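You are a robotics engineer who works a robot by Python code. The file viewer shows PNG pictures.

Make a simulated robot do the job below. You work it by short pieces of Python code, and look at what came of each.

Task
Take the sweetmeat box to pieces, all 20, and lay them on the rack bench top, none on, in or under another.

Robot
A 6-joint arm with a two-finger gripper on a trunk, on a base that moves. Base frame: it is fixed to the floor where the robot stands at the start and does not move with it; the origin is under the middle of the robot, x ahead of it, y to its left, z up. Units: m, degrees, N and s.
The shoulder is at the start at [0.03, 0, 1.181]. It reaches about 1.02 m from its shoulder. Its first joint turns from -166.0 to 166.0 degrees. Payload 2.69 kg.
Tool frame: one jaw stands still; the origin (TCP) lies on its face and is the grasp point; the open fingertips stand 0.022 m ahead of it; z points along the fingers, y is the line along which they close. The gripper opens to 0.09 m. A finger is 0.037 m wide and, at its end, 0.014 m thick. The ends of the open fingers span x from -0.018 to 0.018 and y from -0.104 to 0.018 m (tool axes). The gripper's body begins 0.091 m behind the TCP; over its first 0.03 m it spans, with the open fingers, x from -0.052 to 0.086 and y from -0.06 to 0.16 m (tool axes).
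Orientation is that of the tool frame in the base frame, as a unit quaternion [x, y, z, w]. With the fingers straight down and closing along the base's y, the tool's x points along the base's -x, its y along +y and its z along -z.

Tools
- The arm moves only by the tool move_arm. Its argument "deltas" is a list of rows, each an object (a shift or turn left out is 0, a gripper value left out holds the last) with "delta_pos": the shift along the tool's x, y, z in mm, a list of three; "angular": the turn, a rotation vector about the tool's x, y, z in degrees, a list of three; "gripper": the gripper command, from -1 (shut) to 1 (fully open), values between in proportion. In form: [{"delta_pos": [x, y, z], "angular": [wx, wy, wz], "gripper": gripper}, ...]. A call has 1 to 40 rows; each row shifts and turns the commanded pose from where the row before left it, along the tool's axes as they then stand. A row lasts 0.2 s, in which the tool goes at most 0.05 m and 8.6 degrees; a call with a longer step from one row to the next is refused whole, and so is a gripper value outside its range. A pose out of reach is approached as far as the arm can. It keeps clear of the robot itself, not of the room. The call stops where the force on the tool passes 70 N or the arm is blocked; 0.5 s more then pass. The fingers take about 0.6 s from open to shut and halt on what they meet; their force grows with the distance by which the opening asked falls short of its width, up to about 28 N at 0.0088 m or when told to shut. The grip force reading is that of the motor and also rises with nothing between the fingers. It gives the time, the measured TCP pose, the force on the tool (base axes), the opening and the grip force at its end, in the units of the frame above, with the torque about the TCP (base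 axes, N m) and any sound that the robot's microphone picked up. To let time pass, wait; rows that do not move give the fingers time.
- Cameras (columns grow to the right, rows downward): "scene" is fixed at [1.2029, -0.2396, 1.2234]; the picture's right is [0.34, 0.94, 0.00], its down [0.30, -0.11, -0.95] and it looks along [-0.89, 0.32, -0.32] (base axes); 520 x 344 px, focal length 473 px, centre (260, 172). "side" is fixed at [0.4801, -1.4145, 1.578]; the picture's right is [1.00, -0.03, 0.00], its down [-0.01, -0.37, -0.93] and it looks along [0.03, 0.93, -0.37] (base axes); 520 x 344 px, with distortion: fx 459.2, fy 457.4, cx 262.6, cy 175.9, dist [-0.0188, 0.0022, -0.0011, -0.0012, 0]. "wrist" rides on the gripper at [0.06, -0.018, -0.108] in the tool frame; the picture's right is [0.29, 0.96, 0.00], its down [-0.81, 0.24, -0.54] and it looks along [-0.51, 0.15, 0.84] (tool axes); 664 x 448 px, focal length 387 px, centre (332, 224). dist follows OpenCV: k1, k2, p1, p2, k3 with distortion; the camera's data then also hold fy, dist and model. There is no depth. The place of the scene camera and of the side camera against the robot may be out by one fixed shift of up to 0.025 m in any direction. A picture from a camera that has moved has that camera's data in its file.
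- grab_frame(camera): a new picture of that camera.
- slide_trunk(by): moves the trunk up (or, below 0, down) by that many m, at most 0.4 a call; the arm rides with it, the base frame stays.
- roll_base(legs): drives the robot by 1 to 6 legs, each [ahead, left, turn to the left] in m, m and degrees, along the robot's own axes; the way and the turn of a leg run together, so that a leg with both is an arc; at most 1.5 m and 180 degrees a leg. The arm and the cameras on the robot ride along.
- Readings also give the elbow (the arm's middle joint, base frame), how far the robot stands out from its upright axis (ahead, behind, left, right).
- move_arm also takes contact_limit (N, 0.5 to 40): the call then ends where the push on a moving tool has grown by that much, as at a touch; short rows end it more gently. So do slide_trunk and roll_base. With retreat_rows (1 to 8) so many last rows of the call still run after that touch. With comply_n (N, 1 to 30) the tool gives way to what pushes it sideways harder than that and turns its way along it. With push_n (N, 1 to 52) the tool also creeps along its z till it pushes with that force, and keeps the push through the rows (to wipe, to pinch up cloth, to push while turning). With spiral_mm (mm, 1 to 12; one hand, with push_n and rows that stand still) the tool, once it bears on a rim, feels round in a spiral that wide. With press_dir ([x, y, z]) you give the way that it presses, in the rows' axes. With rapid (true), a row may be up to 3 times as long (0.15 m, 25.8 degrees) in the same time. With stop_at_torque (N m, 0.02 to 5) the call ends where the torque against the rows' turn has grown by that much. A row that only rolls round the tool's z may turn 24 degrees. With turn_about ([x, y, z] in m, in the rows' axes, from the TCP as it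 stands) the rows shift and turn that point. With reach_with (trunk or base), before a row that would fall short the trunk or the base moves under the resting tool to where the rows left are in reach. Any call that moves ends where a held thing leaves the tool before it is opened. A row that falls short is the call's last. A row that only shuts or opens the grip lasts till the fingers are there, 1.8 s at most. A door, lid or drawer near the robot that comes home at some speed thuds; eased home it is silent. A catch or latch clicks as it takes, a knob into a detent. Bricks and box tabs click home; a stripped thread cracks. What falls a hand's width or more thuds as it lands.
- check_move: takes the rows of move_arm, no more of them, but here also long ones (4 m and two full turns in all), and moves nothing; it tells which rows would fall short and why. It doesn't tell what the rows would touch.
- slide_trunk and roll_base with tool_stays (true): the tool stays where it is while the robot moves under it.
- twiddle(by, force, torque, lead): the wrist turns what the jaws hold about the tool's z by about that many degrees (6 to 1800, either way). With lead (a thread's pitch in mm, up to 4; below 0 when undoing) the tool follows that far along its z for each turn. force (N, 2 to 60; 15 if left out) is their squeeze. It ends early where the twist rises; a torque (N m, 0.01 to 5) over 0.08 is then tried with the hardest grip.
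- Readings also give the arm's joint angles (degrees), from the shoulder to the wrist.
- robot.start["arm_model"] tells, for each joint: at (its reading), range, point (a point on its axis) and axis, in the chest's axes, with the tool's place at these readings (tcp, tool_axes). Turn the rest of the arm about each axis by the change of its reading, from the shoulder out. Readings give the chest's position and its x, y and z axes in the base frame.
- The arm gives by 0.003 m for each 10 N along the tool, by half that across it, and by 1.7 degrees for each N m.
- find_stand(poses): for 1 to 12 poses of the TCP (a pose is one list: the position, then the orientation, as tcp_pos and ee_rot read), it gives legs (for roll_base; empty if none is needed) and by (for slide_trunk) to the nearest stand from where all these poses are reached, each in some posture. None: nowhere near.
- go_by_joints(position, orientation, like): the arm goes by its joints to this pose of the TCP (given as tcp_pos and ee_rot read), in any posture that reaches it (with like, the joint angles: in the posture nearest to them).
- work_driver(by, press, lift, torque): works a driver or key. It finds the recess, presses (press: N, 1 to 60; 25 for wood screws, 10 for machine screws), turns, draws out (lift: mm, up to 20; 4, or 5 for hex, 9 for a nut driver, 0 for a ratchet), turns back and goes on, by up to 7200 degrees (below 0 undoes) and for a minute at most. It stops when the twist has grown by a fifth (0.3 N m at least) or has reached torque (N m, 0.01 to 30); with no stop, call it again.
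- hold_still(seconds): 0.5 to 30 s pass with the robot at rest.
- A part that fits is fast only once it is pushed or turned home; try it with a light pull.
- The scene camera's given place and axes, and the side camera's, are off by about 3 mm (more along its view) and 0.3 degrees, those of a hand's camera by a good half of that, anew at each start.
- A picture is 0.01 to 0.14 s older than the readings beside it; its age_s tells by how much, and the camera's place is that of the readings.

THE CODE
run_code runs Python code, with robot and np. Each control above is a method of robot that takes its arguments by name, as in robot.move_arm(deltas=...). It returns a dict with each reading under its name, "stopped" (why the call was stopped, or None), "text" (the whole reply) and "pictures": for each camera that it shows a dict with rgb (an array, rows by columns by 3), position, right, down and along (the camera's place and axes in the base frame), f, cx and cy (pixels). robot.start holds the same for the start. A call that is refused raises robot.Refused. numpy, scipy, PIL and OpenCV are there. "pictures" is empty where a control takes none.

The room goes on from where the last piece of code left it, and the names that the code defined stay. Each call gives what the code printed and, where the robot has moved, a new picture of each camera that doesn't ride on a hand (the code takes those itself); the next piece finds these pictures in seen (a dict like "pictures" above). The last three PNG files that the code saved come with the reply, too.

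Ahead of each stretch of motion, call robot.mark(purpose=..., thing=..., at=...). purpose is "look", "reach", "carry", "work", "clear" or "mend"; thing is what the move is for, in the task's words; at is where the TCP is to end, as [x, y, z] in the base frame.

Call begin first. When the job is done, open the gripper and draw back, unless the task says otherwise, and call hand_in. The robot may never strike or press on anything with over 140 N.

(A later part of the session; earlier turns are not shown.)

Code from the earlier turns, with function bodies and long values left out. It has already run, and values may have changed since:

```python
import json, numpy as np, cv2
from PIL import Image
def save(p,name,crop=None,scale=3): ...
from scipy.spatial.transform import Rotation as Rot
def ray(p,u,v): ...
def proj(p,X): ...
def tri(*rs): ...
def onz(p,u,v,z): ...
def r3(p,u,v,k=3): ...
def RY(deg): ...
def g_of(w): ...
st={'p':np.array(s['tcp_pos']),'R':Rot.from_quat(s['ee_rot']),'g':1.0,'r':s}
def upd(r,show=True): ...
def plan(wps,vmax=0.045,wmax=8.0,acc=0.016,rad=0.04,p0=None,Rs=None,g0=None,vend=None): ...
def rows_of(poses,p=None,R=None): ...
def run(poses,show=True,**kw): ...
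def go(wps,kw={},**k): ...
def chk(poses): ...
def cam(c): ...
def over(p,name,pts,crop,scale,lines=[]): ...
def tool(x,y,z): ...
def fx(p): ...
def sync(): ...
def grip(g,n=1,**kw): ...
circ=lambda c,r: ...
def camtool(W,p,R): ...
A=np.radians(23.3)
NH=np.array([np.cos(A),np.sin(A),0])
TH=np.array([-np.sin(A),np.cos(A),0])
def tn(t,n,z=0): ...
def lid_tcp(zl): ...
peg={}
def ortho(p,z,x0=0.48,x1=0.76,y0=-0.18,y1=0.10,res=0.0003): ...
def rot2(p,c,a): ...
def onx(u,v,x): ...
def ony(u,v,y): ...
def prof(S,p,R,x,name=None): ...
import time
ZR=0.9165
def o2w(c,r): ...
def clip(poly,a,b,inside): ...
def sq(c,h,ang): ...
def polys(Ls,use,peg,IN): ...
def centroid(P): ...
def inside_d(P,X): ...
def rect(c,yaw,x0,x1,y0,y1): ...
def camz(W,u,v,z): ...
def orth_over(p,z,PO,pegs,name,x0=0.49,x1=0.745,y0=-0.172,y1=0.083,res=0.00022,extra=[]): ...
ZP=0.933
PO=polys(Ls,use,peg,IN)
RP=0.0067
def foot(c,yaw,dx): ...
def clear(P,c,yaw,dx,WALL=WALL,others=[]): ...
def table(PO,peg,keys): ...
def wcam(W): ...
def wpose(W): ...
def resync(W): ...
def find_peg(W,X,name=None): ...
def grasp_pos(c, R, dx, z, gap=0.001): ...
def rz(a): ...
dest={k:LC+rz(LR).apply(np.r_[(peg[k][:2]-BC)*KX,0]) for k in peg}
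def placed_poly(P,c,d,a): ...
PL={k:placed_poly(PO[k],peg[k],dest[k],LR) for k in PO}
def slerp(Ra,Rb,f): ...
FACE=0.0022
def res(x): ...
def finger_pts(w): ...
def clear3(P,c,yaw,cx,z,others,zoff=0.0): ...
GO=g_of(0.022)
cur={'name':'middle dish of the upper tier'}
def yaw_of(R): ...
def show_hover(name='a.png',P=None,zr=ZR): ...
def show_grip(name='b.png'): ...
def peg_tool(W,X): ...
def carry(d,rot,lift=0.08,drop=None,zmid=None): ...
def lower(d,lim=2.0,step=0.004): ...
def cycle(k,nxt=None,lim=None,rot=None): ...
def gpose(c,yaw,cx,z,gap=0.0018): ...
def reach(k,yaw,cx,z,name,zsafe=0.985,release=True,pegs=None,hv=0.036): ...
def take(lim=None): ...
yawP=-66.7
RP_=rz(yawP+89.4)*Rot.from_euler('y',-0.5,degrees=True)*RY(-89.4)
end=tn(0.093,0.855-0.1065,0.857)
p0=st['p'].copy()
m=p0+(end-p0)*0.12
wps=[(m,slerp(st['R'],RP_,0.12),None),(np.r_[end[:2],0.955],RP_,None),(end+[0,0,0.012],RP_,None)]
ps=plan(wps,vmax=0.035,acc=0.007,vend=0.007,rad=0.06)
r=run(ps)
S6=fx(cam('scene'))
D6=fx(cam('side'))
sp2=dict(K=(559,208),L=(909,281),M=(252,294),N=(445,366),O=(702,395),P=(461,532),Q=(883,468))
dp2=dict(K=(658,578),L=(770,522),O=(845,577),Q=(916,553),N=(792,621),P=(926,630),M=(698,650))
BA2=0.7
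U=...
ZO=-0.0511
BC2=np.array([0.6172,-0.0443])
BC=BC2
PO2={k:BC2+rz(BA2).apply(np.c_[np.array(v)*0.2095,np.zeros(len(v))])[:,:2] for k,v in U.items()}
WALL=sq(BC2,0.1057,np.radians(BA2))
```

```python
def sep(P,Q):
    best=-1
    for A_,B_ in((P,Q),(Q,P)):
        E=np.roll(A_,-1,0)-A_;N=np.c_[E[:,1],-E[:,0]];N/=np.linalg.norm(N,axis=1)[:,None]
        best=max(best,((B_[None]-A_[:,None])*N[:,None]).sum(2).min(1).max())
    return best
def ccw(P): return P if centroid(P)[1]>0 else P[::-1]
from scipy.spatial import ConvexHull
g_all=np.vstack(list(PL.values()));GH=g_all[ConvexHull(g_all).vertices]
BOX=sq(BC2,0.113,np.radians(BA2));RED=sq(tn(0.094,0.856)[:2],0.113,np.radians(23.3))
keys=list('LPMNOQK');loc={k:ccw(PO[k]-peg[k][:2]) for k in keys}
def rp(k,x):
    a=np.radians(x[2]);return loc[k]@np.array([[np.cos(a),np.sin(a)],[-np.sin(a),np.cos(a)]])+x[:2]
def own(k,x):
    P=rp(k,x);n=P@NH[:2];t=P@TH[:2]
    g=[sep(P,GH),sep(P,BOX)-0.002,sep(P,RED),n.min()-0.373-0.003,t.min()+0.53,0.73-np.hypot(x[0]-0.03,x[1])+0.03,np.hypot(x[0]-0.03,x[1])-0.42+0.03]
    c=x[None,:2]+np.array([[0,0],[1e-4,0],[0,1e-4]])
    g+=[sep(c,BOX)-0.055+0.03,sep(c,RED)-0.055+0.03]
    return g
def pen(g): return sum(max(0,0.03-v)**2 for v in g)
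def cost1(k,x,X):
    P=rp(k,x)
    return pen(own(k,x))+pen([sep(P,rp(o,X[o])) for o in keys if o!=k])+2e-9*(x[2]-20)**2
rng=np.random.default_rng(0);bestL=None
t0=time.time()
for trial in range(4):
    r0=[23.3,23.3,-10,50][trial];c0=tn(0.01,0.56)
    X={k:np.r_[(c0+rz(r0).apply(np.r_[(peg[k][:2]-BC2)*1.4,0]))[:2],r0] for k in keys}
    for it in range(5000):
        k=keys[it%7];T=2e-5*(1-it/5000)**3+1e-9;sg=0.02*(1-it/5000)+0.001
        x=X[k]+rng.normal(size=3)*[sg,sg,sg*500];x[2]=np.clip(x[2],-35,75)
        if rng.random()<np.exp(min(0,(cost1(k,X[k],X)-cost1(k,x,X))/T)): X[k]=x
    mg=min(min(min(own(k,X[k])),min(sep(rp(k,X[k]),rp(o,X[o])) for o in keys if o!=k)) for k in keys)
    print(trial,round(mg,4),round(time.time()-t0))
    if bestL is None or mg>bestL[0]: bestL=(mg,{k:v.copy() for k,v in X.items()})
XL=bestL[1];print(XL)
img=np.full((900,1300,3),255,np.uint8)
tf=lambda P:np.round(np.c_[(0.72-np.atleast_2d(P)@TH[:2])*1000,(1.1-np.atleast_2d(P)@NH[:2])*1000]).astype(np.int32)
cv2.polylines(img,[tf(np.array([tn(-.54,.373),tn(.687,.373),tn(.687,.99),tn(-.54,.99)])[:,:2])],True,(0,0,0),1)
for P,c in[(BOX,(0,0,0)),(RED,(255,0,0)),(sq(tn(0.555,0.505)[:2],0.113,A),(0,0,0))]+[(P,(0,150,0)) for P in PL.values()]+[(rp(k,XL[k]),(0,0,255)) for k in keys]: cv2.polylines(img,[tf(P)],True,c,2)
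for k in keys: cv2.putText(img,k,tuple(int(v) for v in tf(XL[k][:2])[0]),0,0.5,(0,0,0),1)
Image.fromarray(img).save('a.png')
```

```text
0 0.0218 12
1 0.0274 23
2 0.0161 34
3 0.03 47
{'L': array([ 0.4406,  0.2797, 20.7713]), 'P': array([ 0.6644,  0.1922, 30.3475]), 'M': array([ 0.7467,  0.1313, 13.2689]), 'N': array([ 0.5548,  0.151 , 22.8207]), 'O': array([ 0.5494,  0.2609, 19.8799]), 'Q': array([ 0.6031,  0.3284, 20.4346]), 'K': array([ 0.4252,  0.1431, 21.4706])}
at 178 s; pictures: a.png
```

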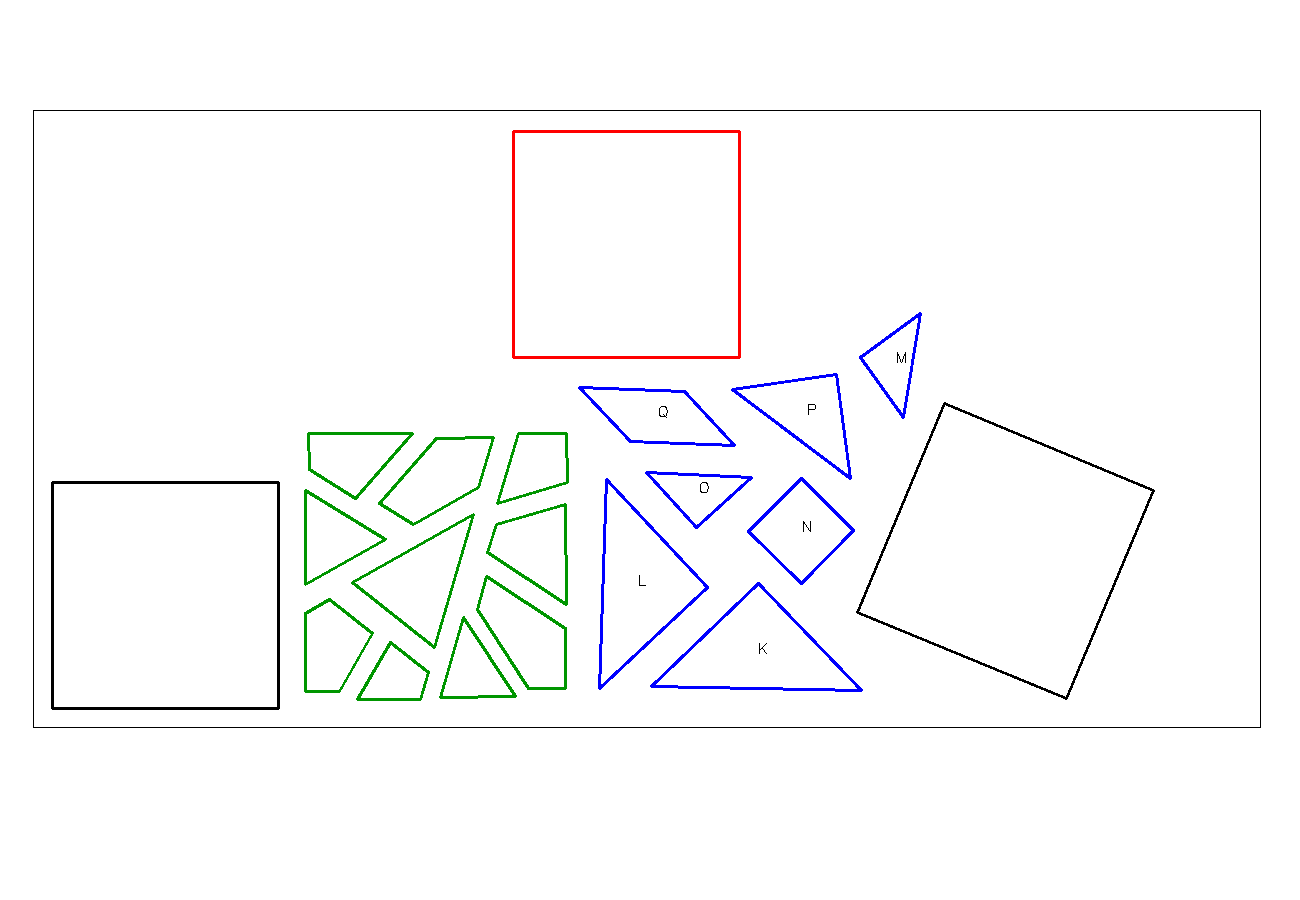

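```python
for k in keys: dest[k]=np.r_[XL[k][:2],0]
def reach(k,yaw,cx,z,name,zsafe=0.955,rise=0.085,hv=0.036):
    gp,R=gpose(peg[k],yaw,cx,z,0.002);hov=gp+R.apply([0,0.0025,-hv])
    robot.mark(purpose='clear',thing=cur['name'],at=(st['p']+[0,0,rise]).tolist())
    grip(GO,show=False)
    p0=st['p'].copy();aw=st['R'].apply([0,0.0025,0])
    y0=yaw_of(st['R'])
    m=p0+(hov-p0)*0.5;m[2]=max(zsafe+0.01,p0[2]+rise)
    top=hov.copy();top[2]=max(zsafe,hov[2]+0.03)
    top[:2]+=(p0-hov)[:2]/np.linalg.norm((p0-hov)[:2])*0.006
    ps=plan([(p0+aw+[0,0,0.01],None,None),(p0+aw+[0,0,rise],None,None),(m,RY(y0+(yaw-y0)*0.5),None),(top,R,None),(hov,R,None)],rad=0.035,vend=0.008,acc=0.013)
    robot.mark(purpose='reach',thing=name,at=gp.tolist())
    cur.update(name=name,k=k,yaw=yaw,cx=cx,z=z)
    run(ps)
    W=cam('wrist');p,Rw=wpose(W);pm=(p+st['mp'])/2
    c0=st['p'].copy();st['p']=pm.copy()
    Wc=wcam(W)
    Y,sc=find_peg(Wc,peg[k]);print(k,'peg',Y,'score',round(sc,2),'shift mm',(Y-peg[k])*1000,'pose err',(pm-c0)*1000,'in tool',peg_tool(Wc,Y)[0])
    st['p']=0.8*pm+0.2*c0
    cur.update(Y=Y,sc=sc,W=Wc)
    return Wc,Y
def show_hover(name='a.png'):
    k=cur['k'];Y=cur['Y'];P=PO[k]+(Y-peg[k])[:2];zr=ZR+ZO
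    gp,R=gpose(Y,cur['yaw'],cur['cx'],cur['z'])
    ft=[np.r_[(gp+R.apply([x,y,0]))[:2],zr] for x,y in[(-.015,FACE),(.015,FACE),(.015,.0135),(-.015,.0135),(-.015,FACE)]]
    wl=[np.r_[WALL[i]+(WALL[(i+1)%4]-WALL[i])*f,0.9425+ZO] for i in range(4) for f in np.linspace(0,1,8)]
    over(cur['W'],name,[Y],(0,0,664,448),2,[circ(Y,RP),[np.r_[p,zr] for p in list(P)+[P[0]]],ft,wl])
robot.mark(purpose='carry',thing=cur['name'],at=(st['p']-[0,0,0.001]).tolist())
run([(st['p']-[0,0,0.0012],RY(yawP),-1)])
reach('L',-78,0.0,0.936+ZO,'big left triangular dish of the lower tier',rise=0.10)
show_hover()
save(cam('side'),'b.png',(160,120,400,260),6)
```

```text
t 178.8 tcp [0.654, 0.3817, 0.8547] ypr [-66.9  -0.1  -0.1] F [-1.3, 0.5, -0.3] T [-0.51, 0.27, -0.04] w 0.008 gf 28.1 stop None J [-31.5, 70.7, 0.0, 54.1, -0.1, 54.8, 98.4]
    joints allow a turn about the tool's z of: [70.0, -270.0]
t 183.9 tcp [0.6251, 0.0261, 0.9211] ypr [-77.8   0.1   0.2] F [0.6, 0.8, -0.1] T [0.0, 0.01, 0.01] w 0.0222 gf 0.2 stop None J [-2.5, 47.3, 0.0, 93.7, 0.3, 38.9, 80.2]
    joints allow a turn about the tool's z of: [90.0, -250.0]
L peg [0.6187 0.025  0.8819] score 0.72 shift mm [ 2.4 -0.5  0. ] pose err [-1.0207 -0.8985 -0.2646] in tool [-0.3 -5.6 38.7]
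at 184 s; pictures: scene, side, a.png, b.png
```

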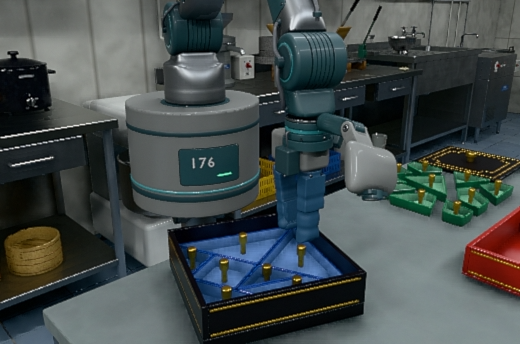

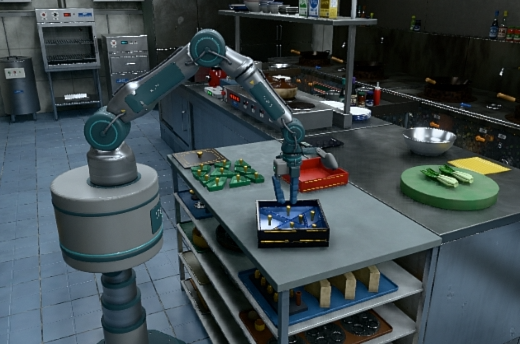

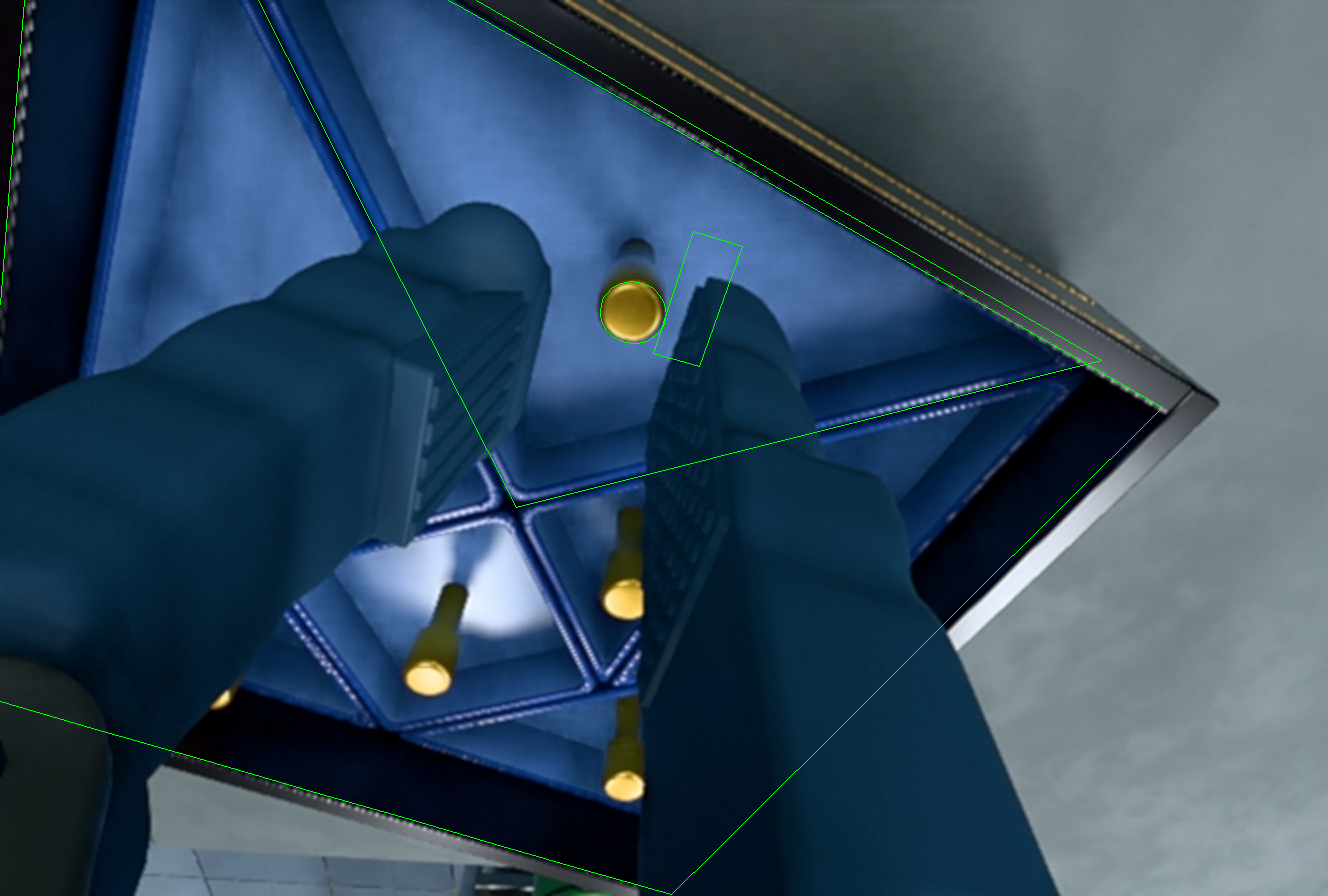

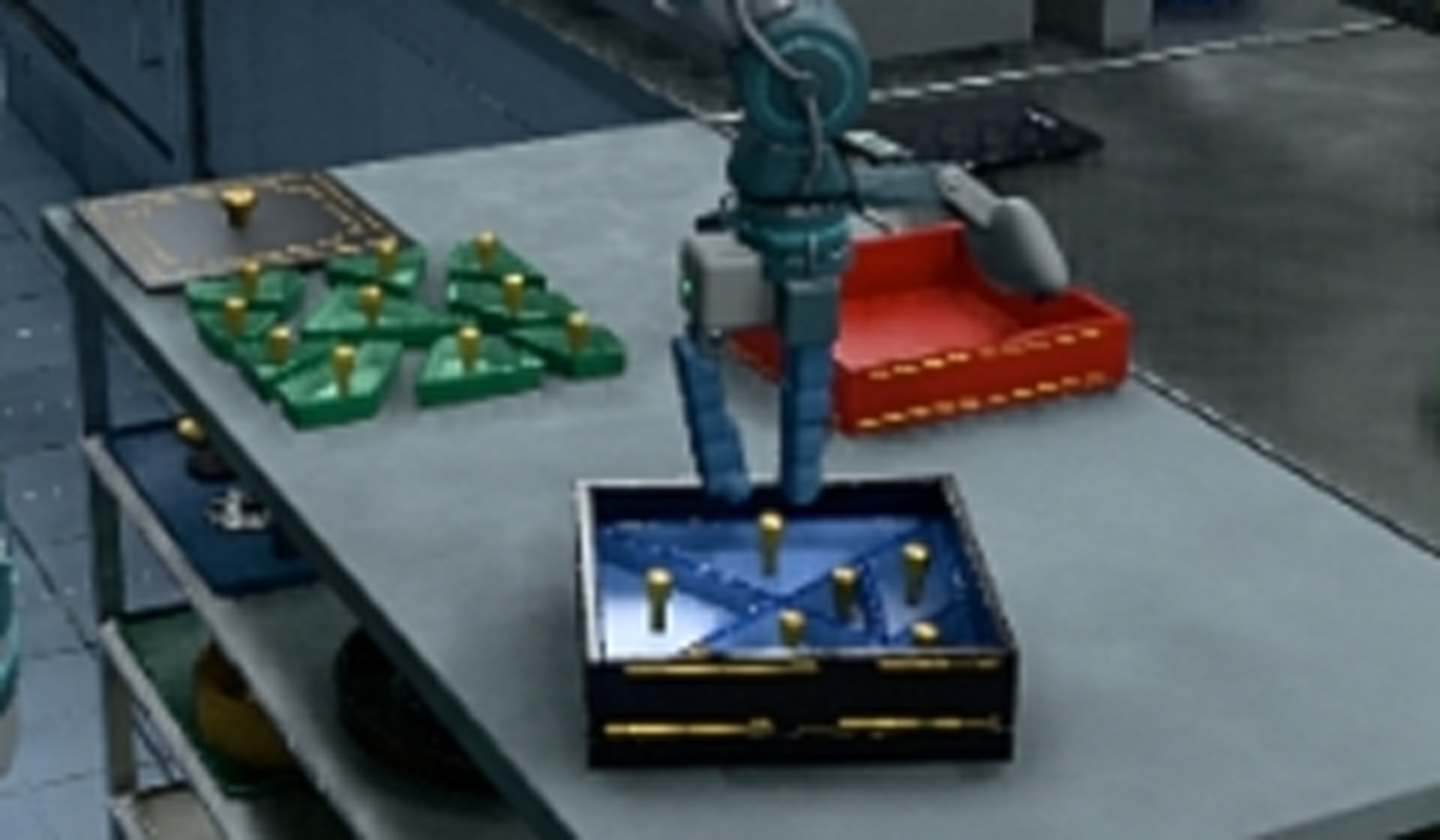

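```python
for k,uv in dict(L=(632,312),N=(428,678),P=(624,787)).items(): print(k,tri(ray(cur['W'],uv[0]/2,uv[1]/2),ray(S6,150+sp2[k][0]/6,200+sp2[k][1]/6)))
DROP=0.0757+ZO
def carry(d,rot,lift=0.08):
    p0=st['p'].copy();y0=yaw_of(st['R']);Rp=RY(cur['yaw']+rot)
    end=np.r_[d[:2],cur['z']-DROP]-Rp.apply([cur['cx'],-0.0045,0])
    inw=np.r_[BC-cur['Y'][:2],0];inw*=0.003/max(np.linalg.norm(inw),0.03)
    bk=st['R'].apply([0,-0.001,0])
    m=p0+(end-p0)*0.5;m[2]=p0[2]+lift+0.008
    robot.mark(purpose='carry',thing=cur['name'],at=end.tolist())
    wps=[(p0+bk+[0,0,0.02],None,None),(p0+bk+inw+[0,0,lift],None,None),(m,RY(y0+(cur['yaw']+rot-y0)*0.55),None),(end+[0,0,0.10],Rp,None),(end+[0,0,0.007],Rp,None)]
    r=go(wps,rad=0.032,acc=0.011,vend=0.009,vmax=0.04)
    if r['stopped'] or not 0.0108<r['gripper_width']<0.0145: return False
    r=lower(0.014,1.5,step=0.0035)
    cur['Wp']=cam('wrist')
    return r['stopped'] is not None
for k in keys:
    if k!='L': peg[k]=peg[k]+[0.0015,-0.0003,0];PO[k]=PO[k]+[0.0015,-0.0003]
WALL=WALL+[0.0012,-0.0005]
cycle('L',('P',-88,0.0,0.937+ZO,'far right corner dish of the lower tier'),rot=XL['L'][2])
```

```text
L (array([0.6182, 0.0252, 0.8829]), [0.0003, 0.0003])
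N (array([ 0.6188, -0.0969,  0.8831]), [0.0004, 0.0004])
P (array([ 0.6886, -0.1135,  0.8836]), [0.0008, 0.0008])
t 185.2 tcp [0.6264, 0.0269, 0.8834] ypr [-77.8   0.1   0.2] F [0.8, 0.4, 0.7] T [-0.01, 0.01, 0.03] w 0.0222 gf 0.1 stop None J [-2.5, 51.1, 0.0, 92.9, 0.3, 35.8, 80.1]
    joints allow a turn about the tool's z of: [90.0, -250.0]
t 186.0 tcp [0.6262, 0.0267, 0.8829] ypr [-77.8   0.1   0.2] F [-0.6, 0.0, 0.1] T [0.0, -0.15, 0.02] w 0.0126 gf 11.5 stop None J [-2.5, 51.1, 0.0, 93.0, 0.3, 35.6, 80.1]
    mean force: [-0.23, 0.11, 0.32] | joints allow a turn about the tool's z of: [90.0, -250.0]
True before (array([-0.5, -6.5,  3. ]), 0.69) after (array([-0.8, -4.5,  3. ]), 0.67)
t 189.5 tcp [0.4471, 0.2837, 0.8663] ypr [-57.4   0.2  -0. ] F [0.4, 0.1, -1.2] T [-0.01, -0.04, 0.0] w 0.0126 gf 9.9 stop None J [-34.2, 45.9, 0.0, 111.2, 0.3, 22.8, 91.3]
    joints allow a turn about the tool's z of: [80.0, -260.0]
t 190.7 tcp [0.4471, 0.2835, 0.8597] ypr [-57.4   0.1   0.1] F [0.6, -0.1, -1.5] T [0.03, -0.1, -0.03] w 0.0126 gf 10.6 stop stopped in row 4: the force on the tool changed by as much as was asked; the commanded pose now lies on the row's line, as far along as the tool got J [-34.2, 46.6, 0.0, 111.1, 0.3, 22.2, 91.3]
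    joints allow a turn about the tool's z of: [80.0, -260.0] | stopped in row 4: the force on the tool changed by as much as was asked; the commanded pose now lies on the row's line, as far along as the tool got
placed True
t 195.9 tcp [0.6976, -0.1134, 0.9237] ypr [-88.1   0.2   0.3] F [0.1, 0.4, -0.5] T [0.02, -0.01, 0.02] w 0.0221 gf 0.0 stop None J [9.8, 56.4, 0.0, 73.1, 0.4, 50.4, 78.0]
    joints allow a turn about the tool's z of: [90.0, -250.0]
P peg [ 0.6887 -0.1144  0.8819] score 0.71 shift mm [-0.7 -0.8  0. ] pose err [-1.8124  0.0672  2.2687] in tool [-0.9 -7.9 42.3]
at 196 s; pictures: scene, side, b.png, c.png, a.png
```

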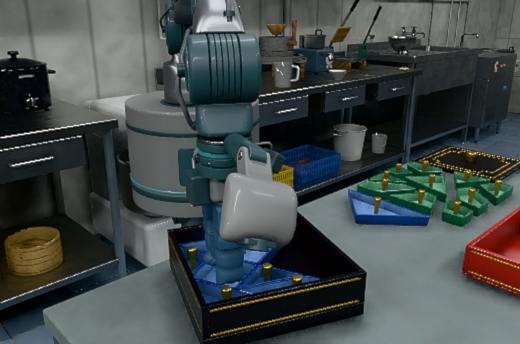

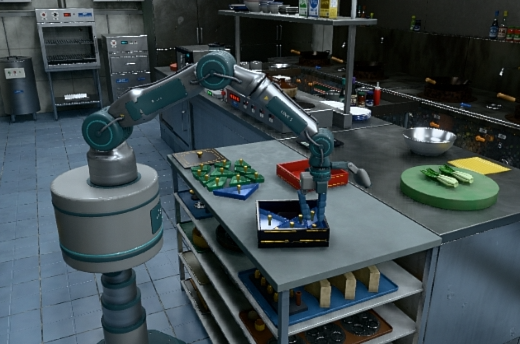

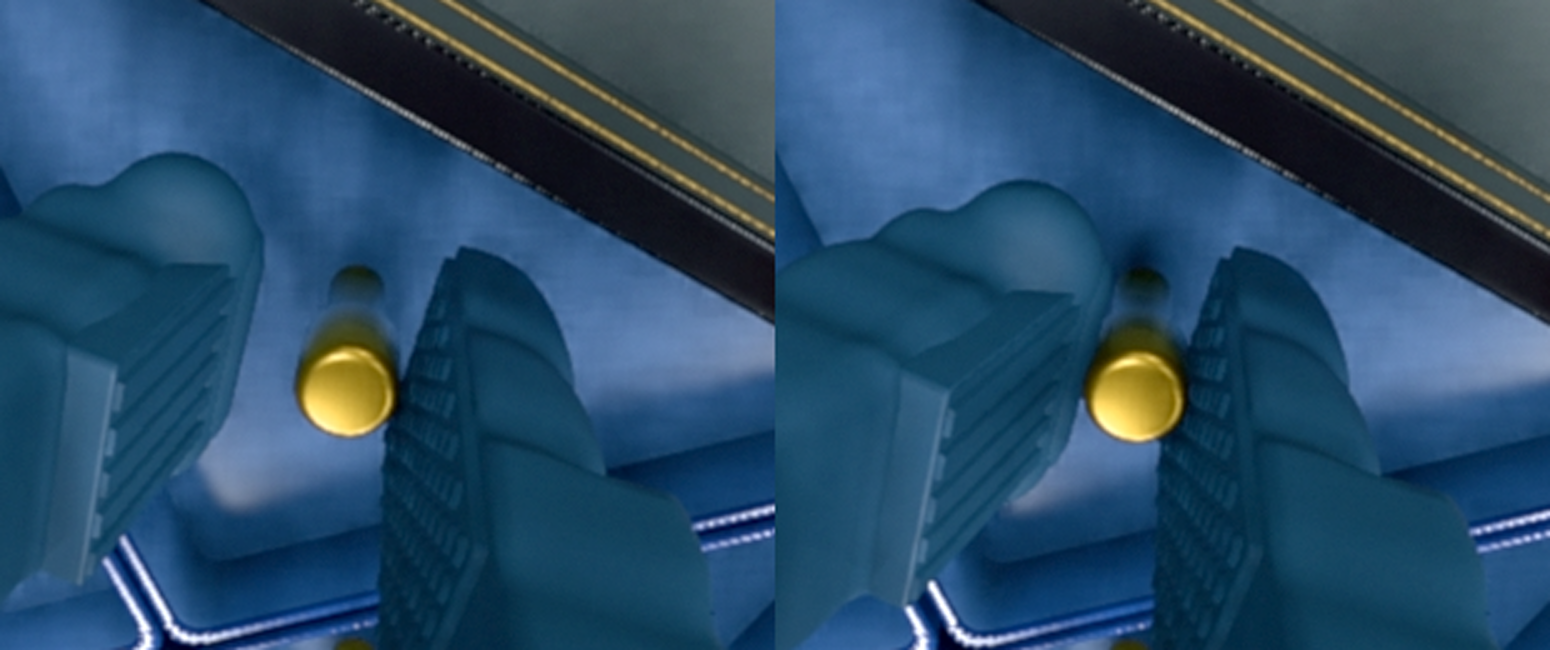

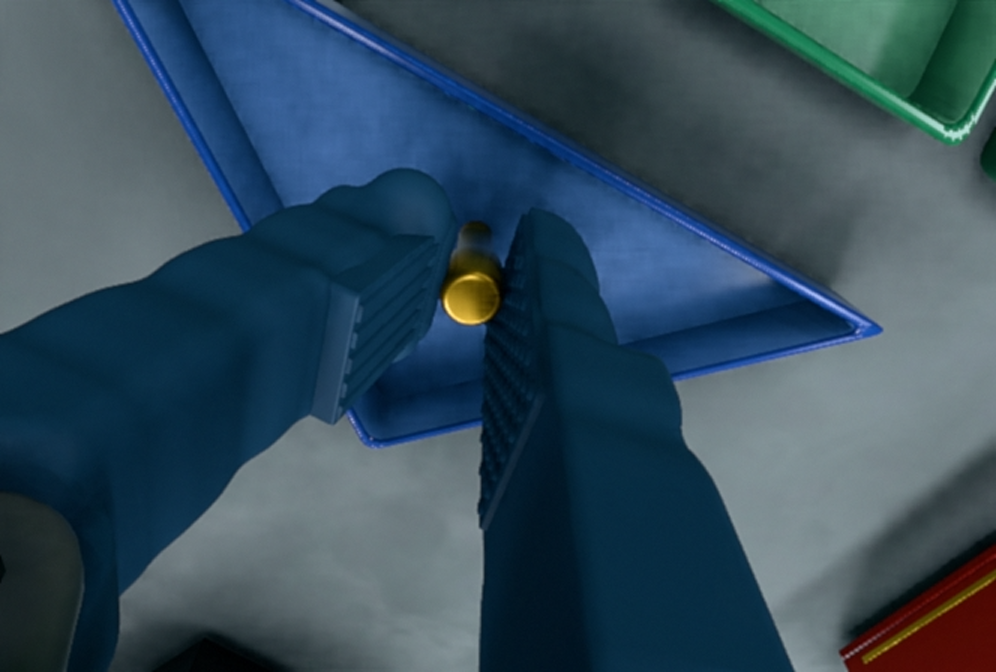

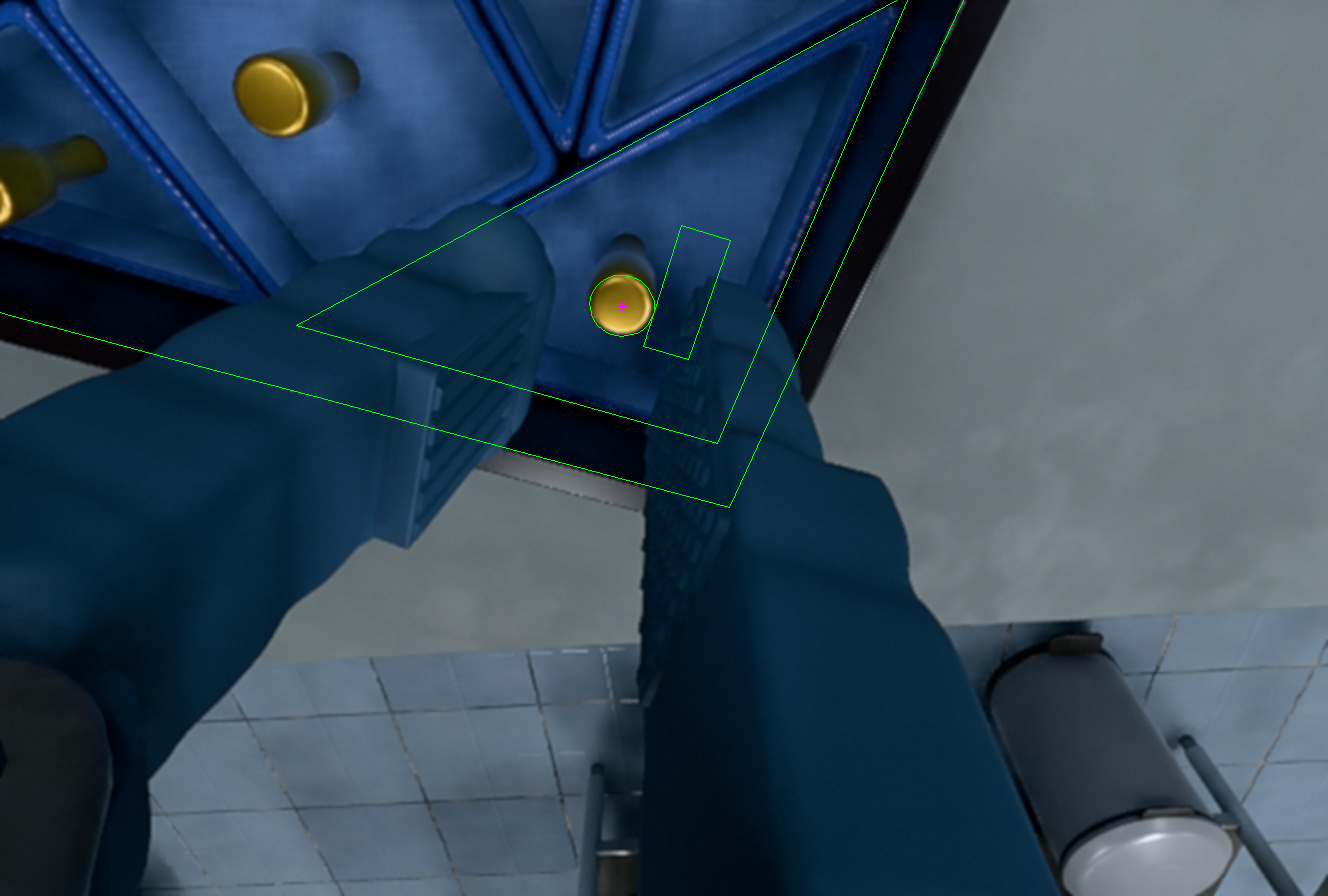

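```python
cycle('P',('M',-100,-0.0055,0.9395+ZO,'small triangular dish by the wall of the lower tier'),rot=XL['P'][2])
```

```text
t 197.4 tcp [0.6987, -0.1141, 0.8861] ypr [-88.1   0.2   0.3] F [0.5, 0.4, 1.3] T [-0.02, 0.02, 0.06] w 0.0221 gf 0.1 stop None J [9.8, 59.9, 0.0, 72.5, 0.4, 47.5, 78.0]
    joints allow a turn about the tool's z of: [90.0, -250.0]
t 198.7 tcp [0.6966, -0.1139, 0.8846] ypr [-88.1   0.1   0.1] F [-2.4, -0.5, 0.0] T [-0.02, 0.07, 0.02] w 0.0126 gf 8.6 stop None J [9.7, 59.8, 0.0, 72.9, 0.1, 47.1, 78.2]
    mean force: [-1.96, -0.17, 0.18] | joints allow a turn about the tool's z of: [90.0, -250.0]
True before (array([-1.2, -7.8,  4. ]), 0.72) after (array([-2. , -4.5,  4. ]), 0.7)
t 202.8 tcp [0.6721, 0.1956, 0.8691] ypr [-57.9  -0.1  -0.3] F [0.1, 0.4, -0.3] T [0.01, 0.0, 0.0] w 0.0126 gf 10.9 stop None J [-17.1, 60.6, 0.0, 74.4, -0.3, 44.8, 75.1]
    joints allow a turn about the tool's z of: [90.0, -240.0]
t 204.1 tcp [0.6708, 0.1956, 0.8613] ypr [-57.9   0.1  -0.2] F [0.4, 0.3, -0.6] T [-0.02, -0.01, 0.01] w 0.0126 gf 11.3 stop stopped in row 4: the force on the tool changed by as much as was asked; the commanded pose now lies on the row's line, as far along as the tool got J [-17.1, 61.3, 0.0, 74.1, -0.4, 44.4, 75.2]
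    joints allow a turn about the tool's z of: [90.0, -240.0] | stopped in row 4: the force on the tool changed by as much as was asked; the commanded pose now lies on the row's line, as far along as the tool got
placed True
t 209.1 tcp [0.5771, -0.1283, 0.9238] ypr [-100.4   -0.2    0.1] F [1.1, 0.0, -0.4] T [-0.01, 0.01, -0.04] w 0.0217 gf 0.0 stop None J [13.3, 43.7, 0.0, 101.0, 0.2, 35.0, 86.8]
    joints allow a turn about the tool's z of: [80.0, -260.0]
M peg [ 0.5674 -0.1336  0.8819] score 0.7 shift mm [ 0.  -1.1  0. ] pose err [-1.2112  0.4782 -0.166 ] in tool [-6.8 -7.5 42.3]
at 209 s; pictures: scene, side, b.png, c.png, a.png
```

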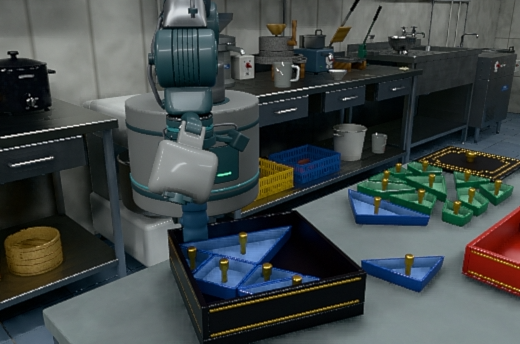

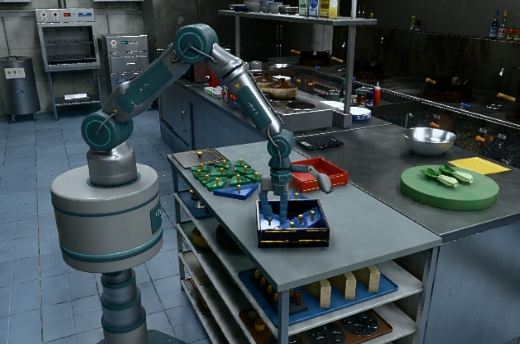

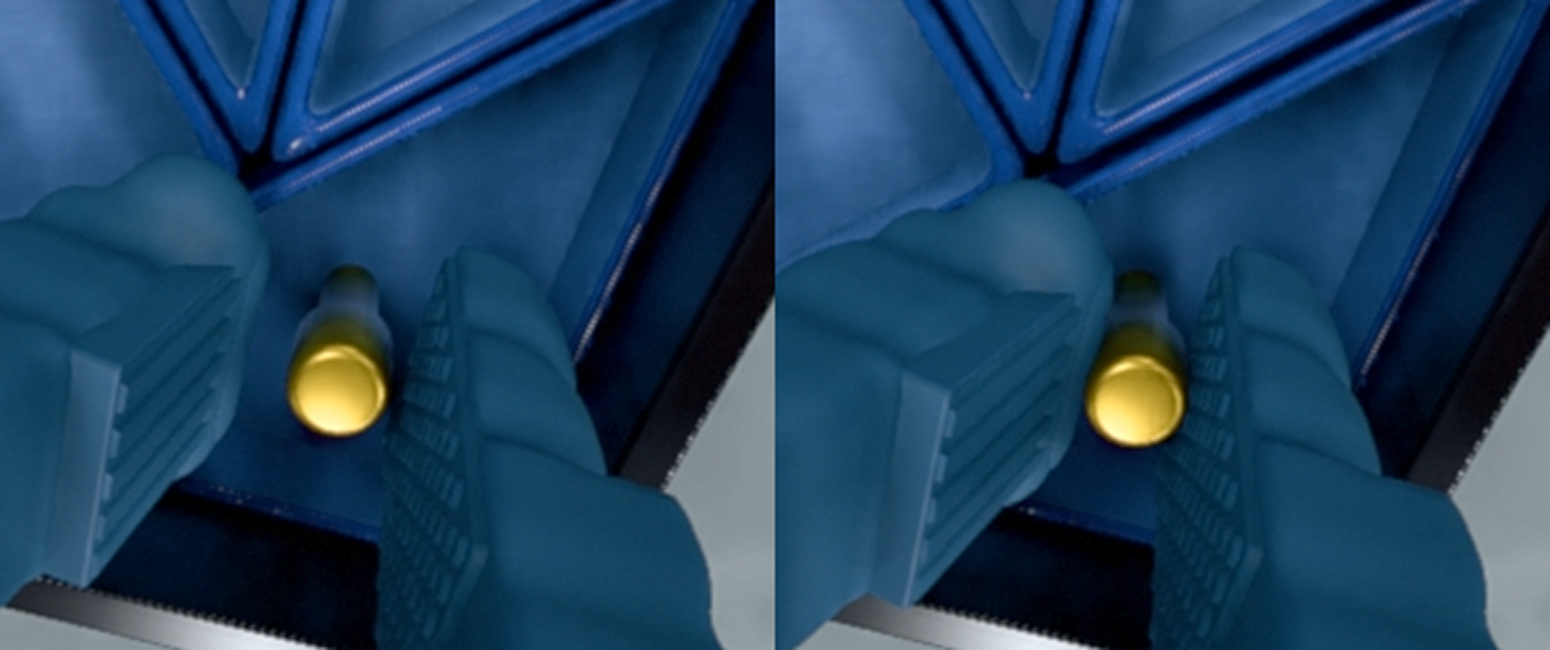

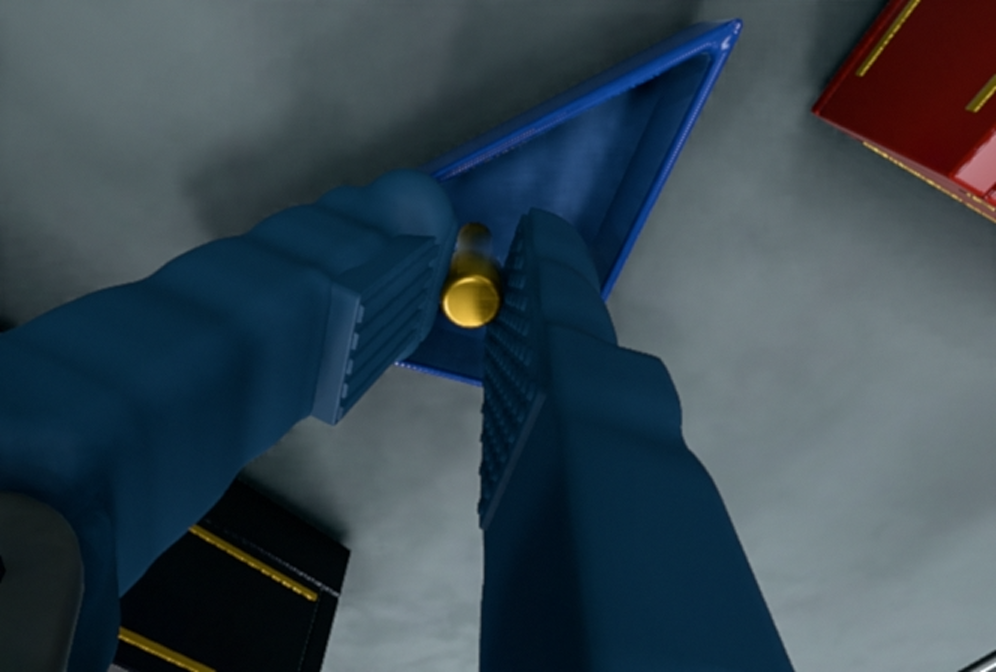

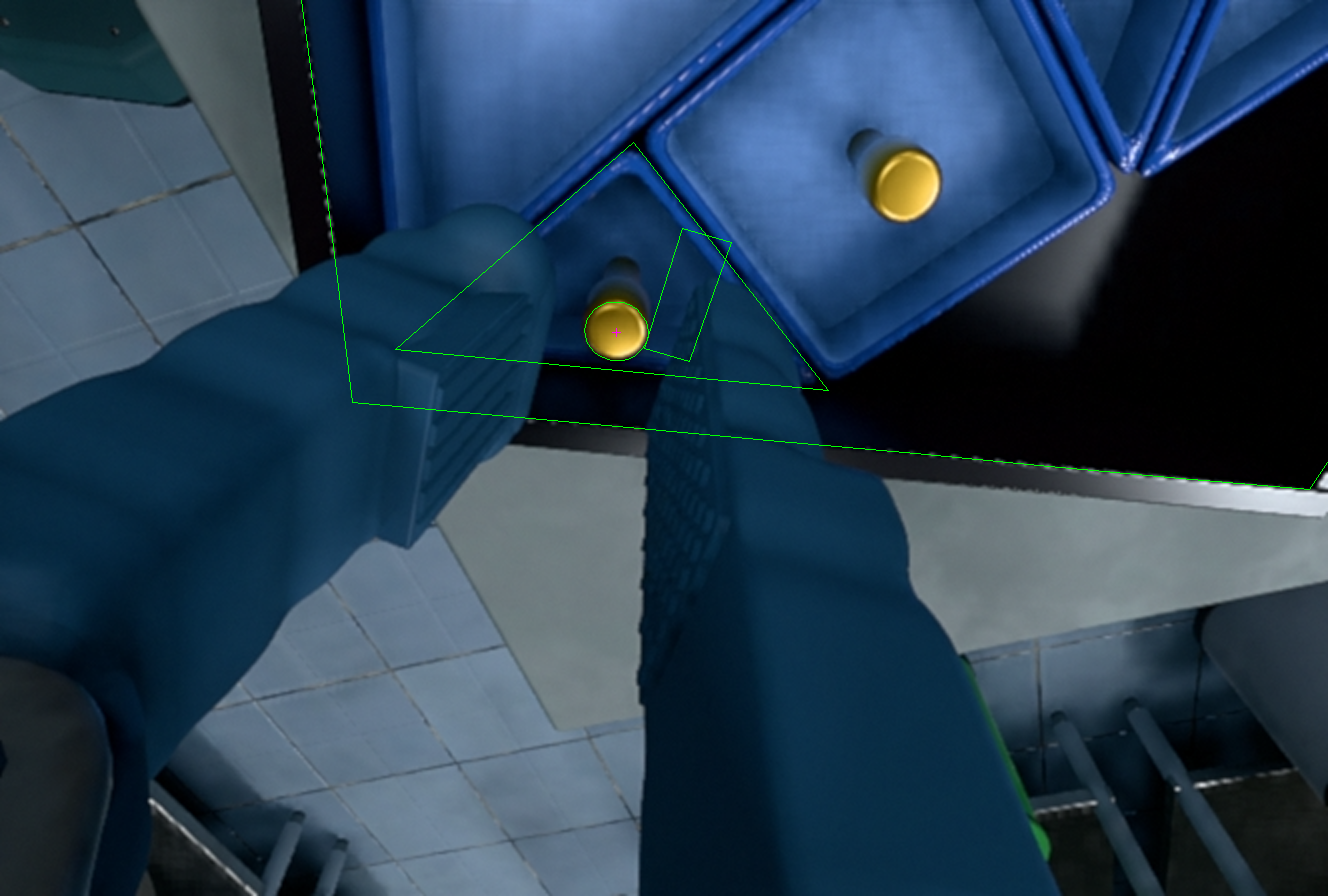

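```python
cur['cx']=-0.006;cur['z']=0.889
cycle('M',('N',-55,0.0,0.937+ZO,'square dish of the lower tier'),lim=3.5,rot=XL['M'][2])
```

```text
t 210.9 tcp [0.5771, -0.1287, 0.8889] ypr [-100.4   -0.2    0.1] F [0.0, 0.6, 0.2] T [0.01, 0.0, -0.03] w 0.0217 gf 0.0 stop None J [13.3, 47.5, 0.0, 100.6, 0.3, 31.7, 86.8]
    joints allow a turn about the tool's z of: [80.0, -260.0]
t 211.8 tcp [0.5772, -0.1291, 0.889] ypr [-100.4   -0.3    0.2] F [0.0, 0.0, 1.2] T [0.03, -0.05, 0.0] w 0.0125 gf 9.4 stop None J [13.3, 47.5, 0.0, 100.6, 0.3, 31.6, 86.7]
    mean force: [0.29, 0.04, 0.21] | joints allow a turn about the tool's z of: [80.0, -260.0]
True before (array([-7.7, -7.5,  7.1]), 0.69) after (array([-7.9, -4.4,  7.1]), 0.55)
t 216.0 tcp [0.7526, 0.1356, 0.8699] ypr [-87.2  -0.1  -0.2] F [0.6, 0.0, -0.3] T [0.02, 0.03, -0.02] w 0.0125 gf 9.1 stop None J [-10.8, 70.0, 0.0, 52.8, -0.2, 56.9, 97.9]
    joints allow a turn about the tool's z of: [70.0, -270.0]
t 217.2 tcp [0.7526, 0.1376, 0.8652] ypr [-87.1  -0.1  -0.2] F [0.0, 0.2, -0.2] T [0.01, 0.01, 0.0] w 0.0125 gf 9.1 stop stopped in row 3: the force on the tool changed by as much as was asked; the commanded pose now lies on the row's line, as far along as the tool got J [-10.8, 70.7, 0.0, 52.5, -0.2, 56.6, 98.0]
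    joints allow a turn about the tool's z of: [70.0, -270.0] | stopped in row 3: the force on the tool changed by as much as was asked; the commanded pose now lies on the row's line, as far along as the tool got
placed True
t 221.5 tcp [0.6273, -0.0924, 0.921] ypr [-55.   -0.2   0. ] F [0.6, 0.5, -0.4] T [-0.03, -0.01, 0.0] w 0.0223 gf 0.1 stop None J [8.8, 48.0, 0.0, 91.9, 0.2, 39.7, 46.1]
    joints allow a turn about the tool's z of: [120.0, -220.0]
N peg [ 0.6189 -0.0977  0.8819] score 0.79 shift mm [-0.4 -0.7  0. ] pose err [-0.7478  0.003  -0.1266] in tool [-0.8 -9.1 39.9]
at 222 s; pictures: scene, side, b.png, c.png, a.png
```

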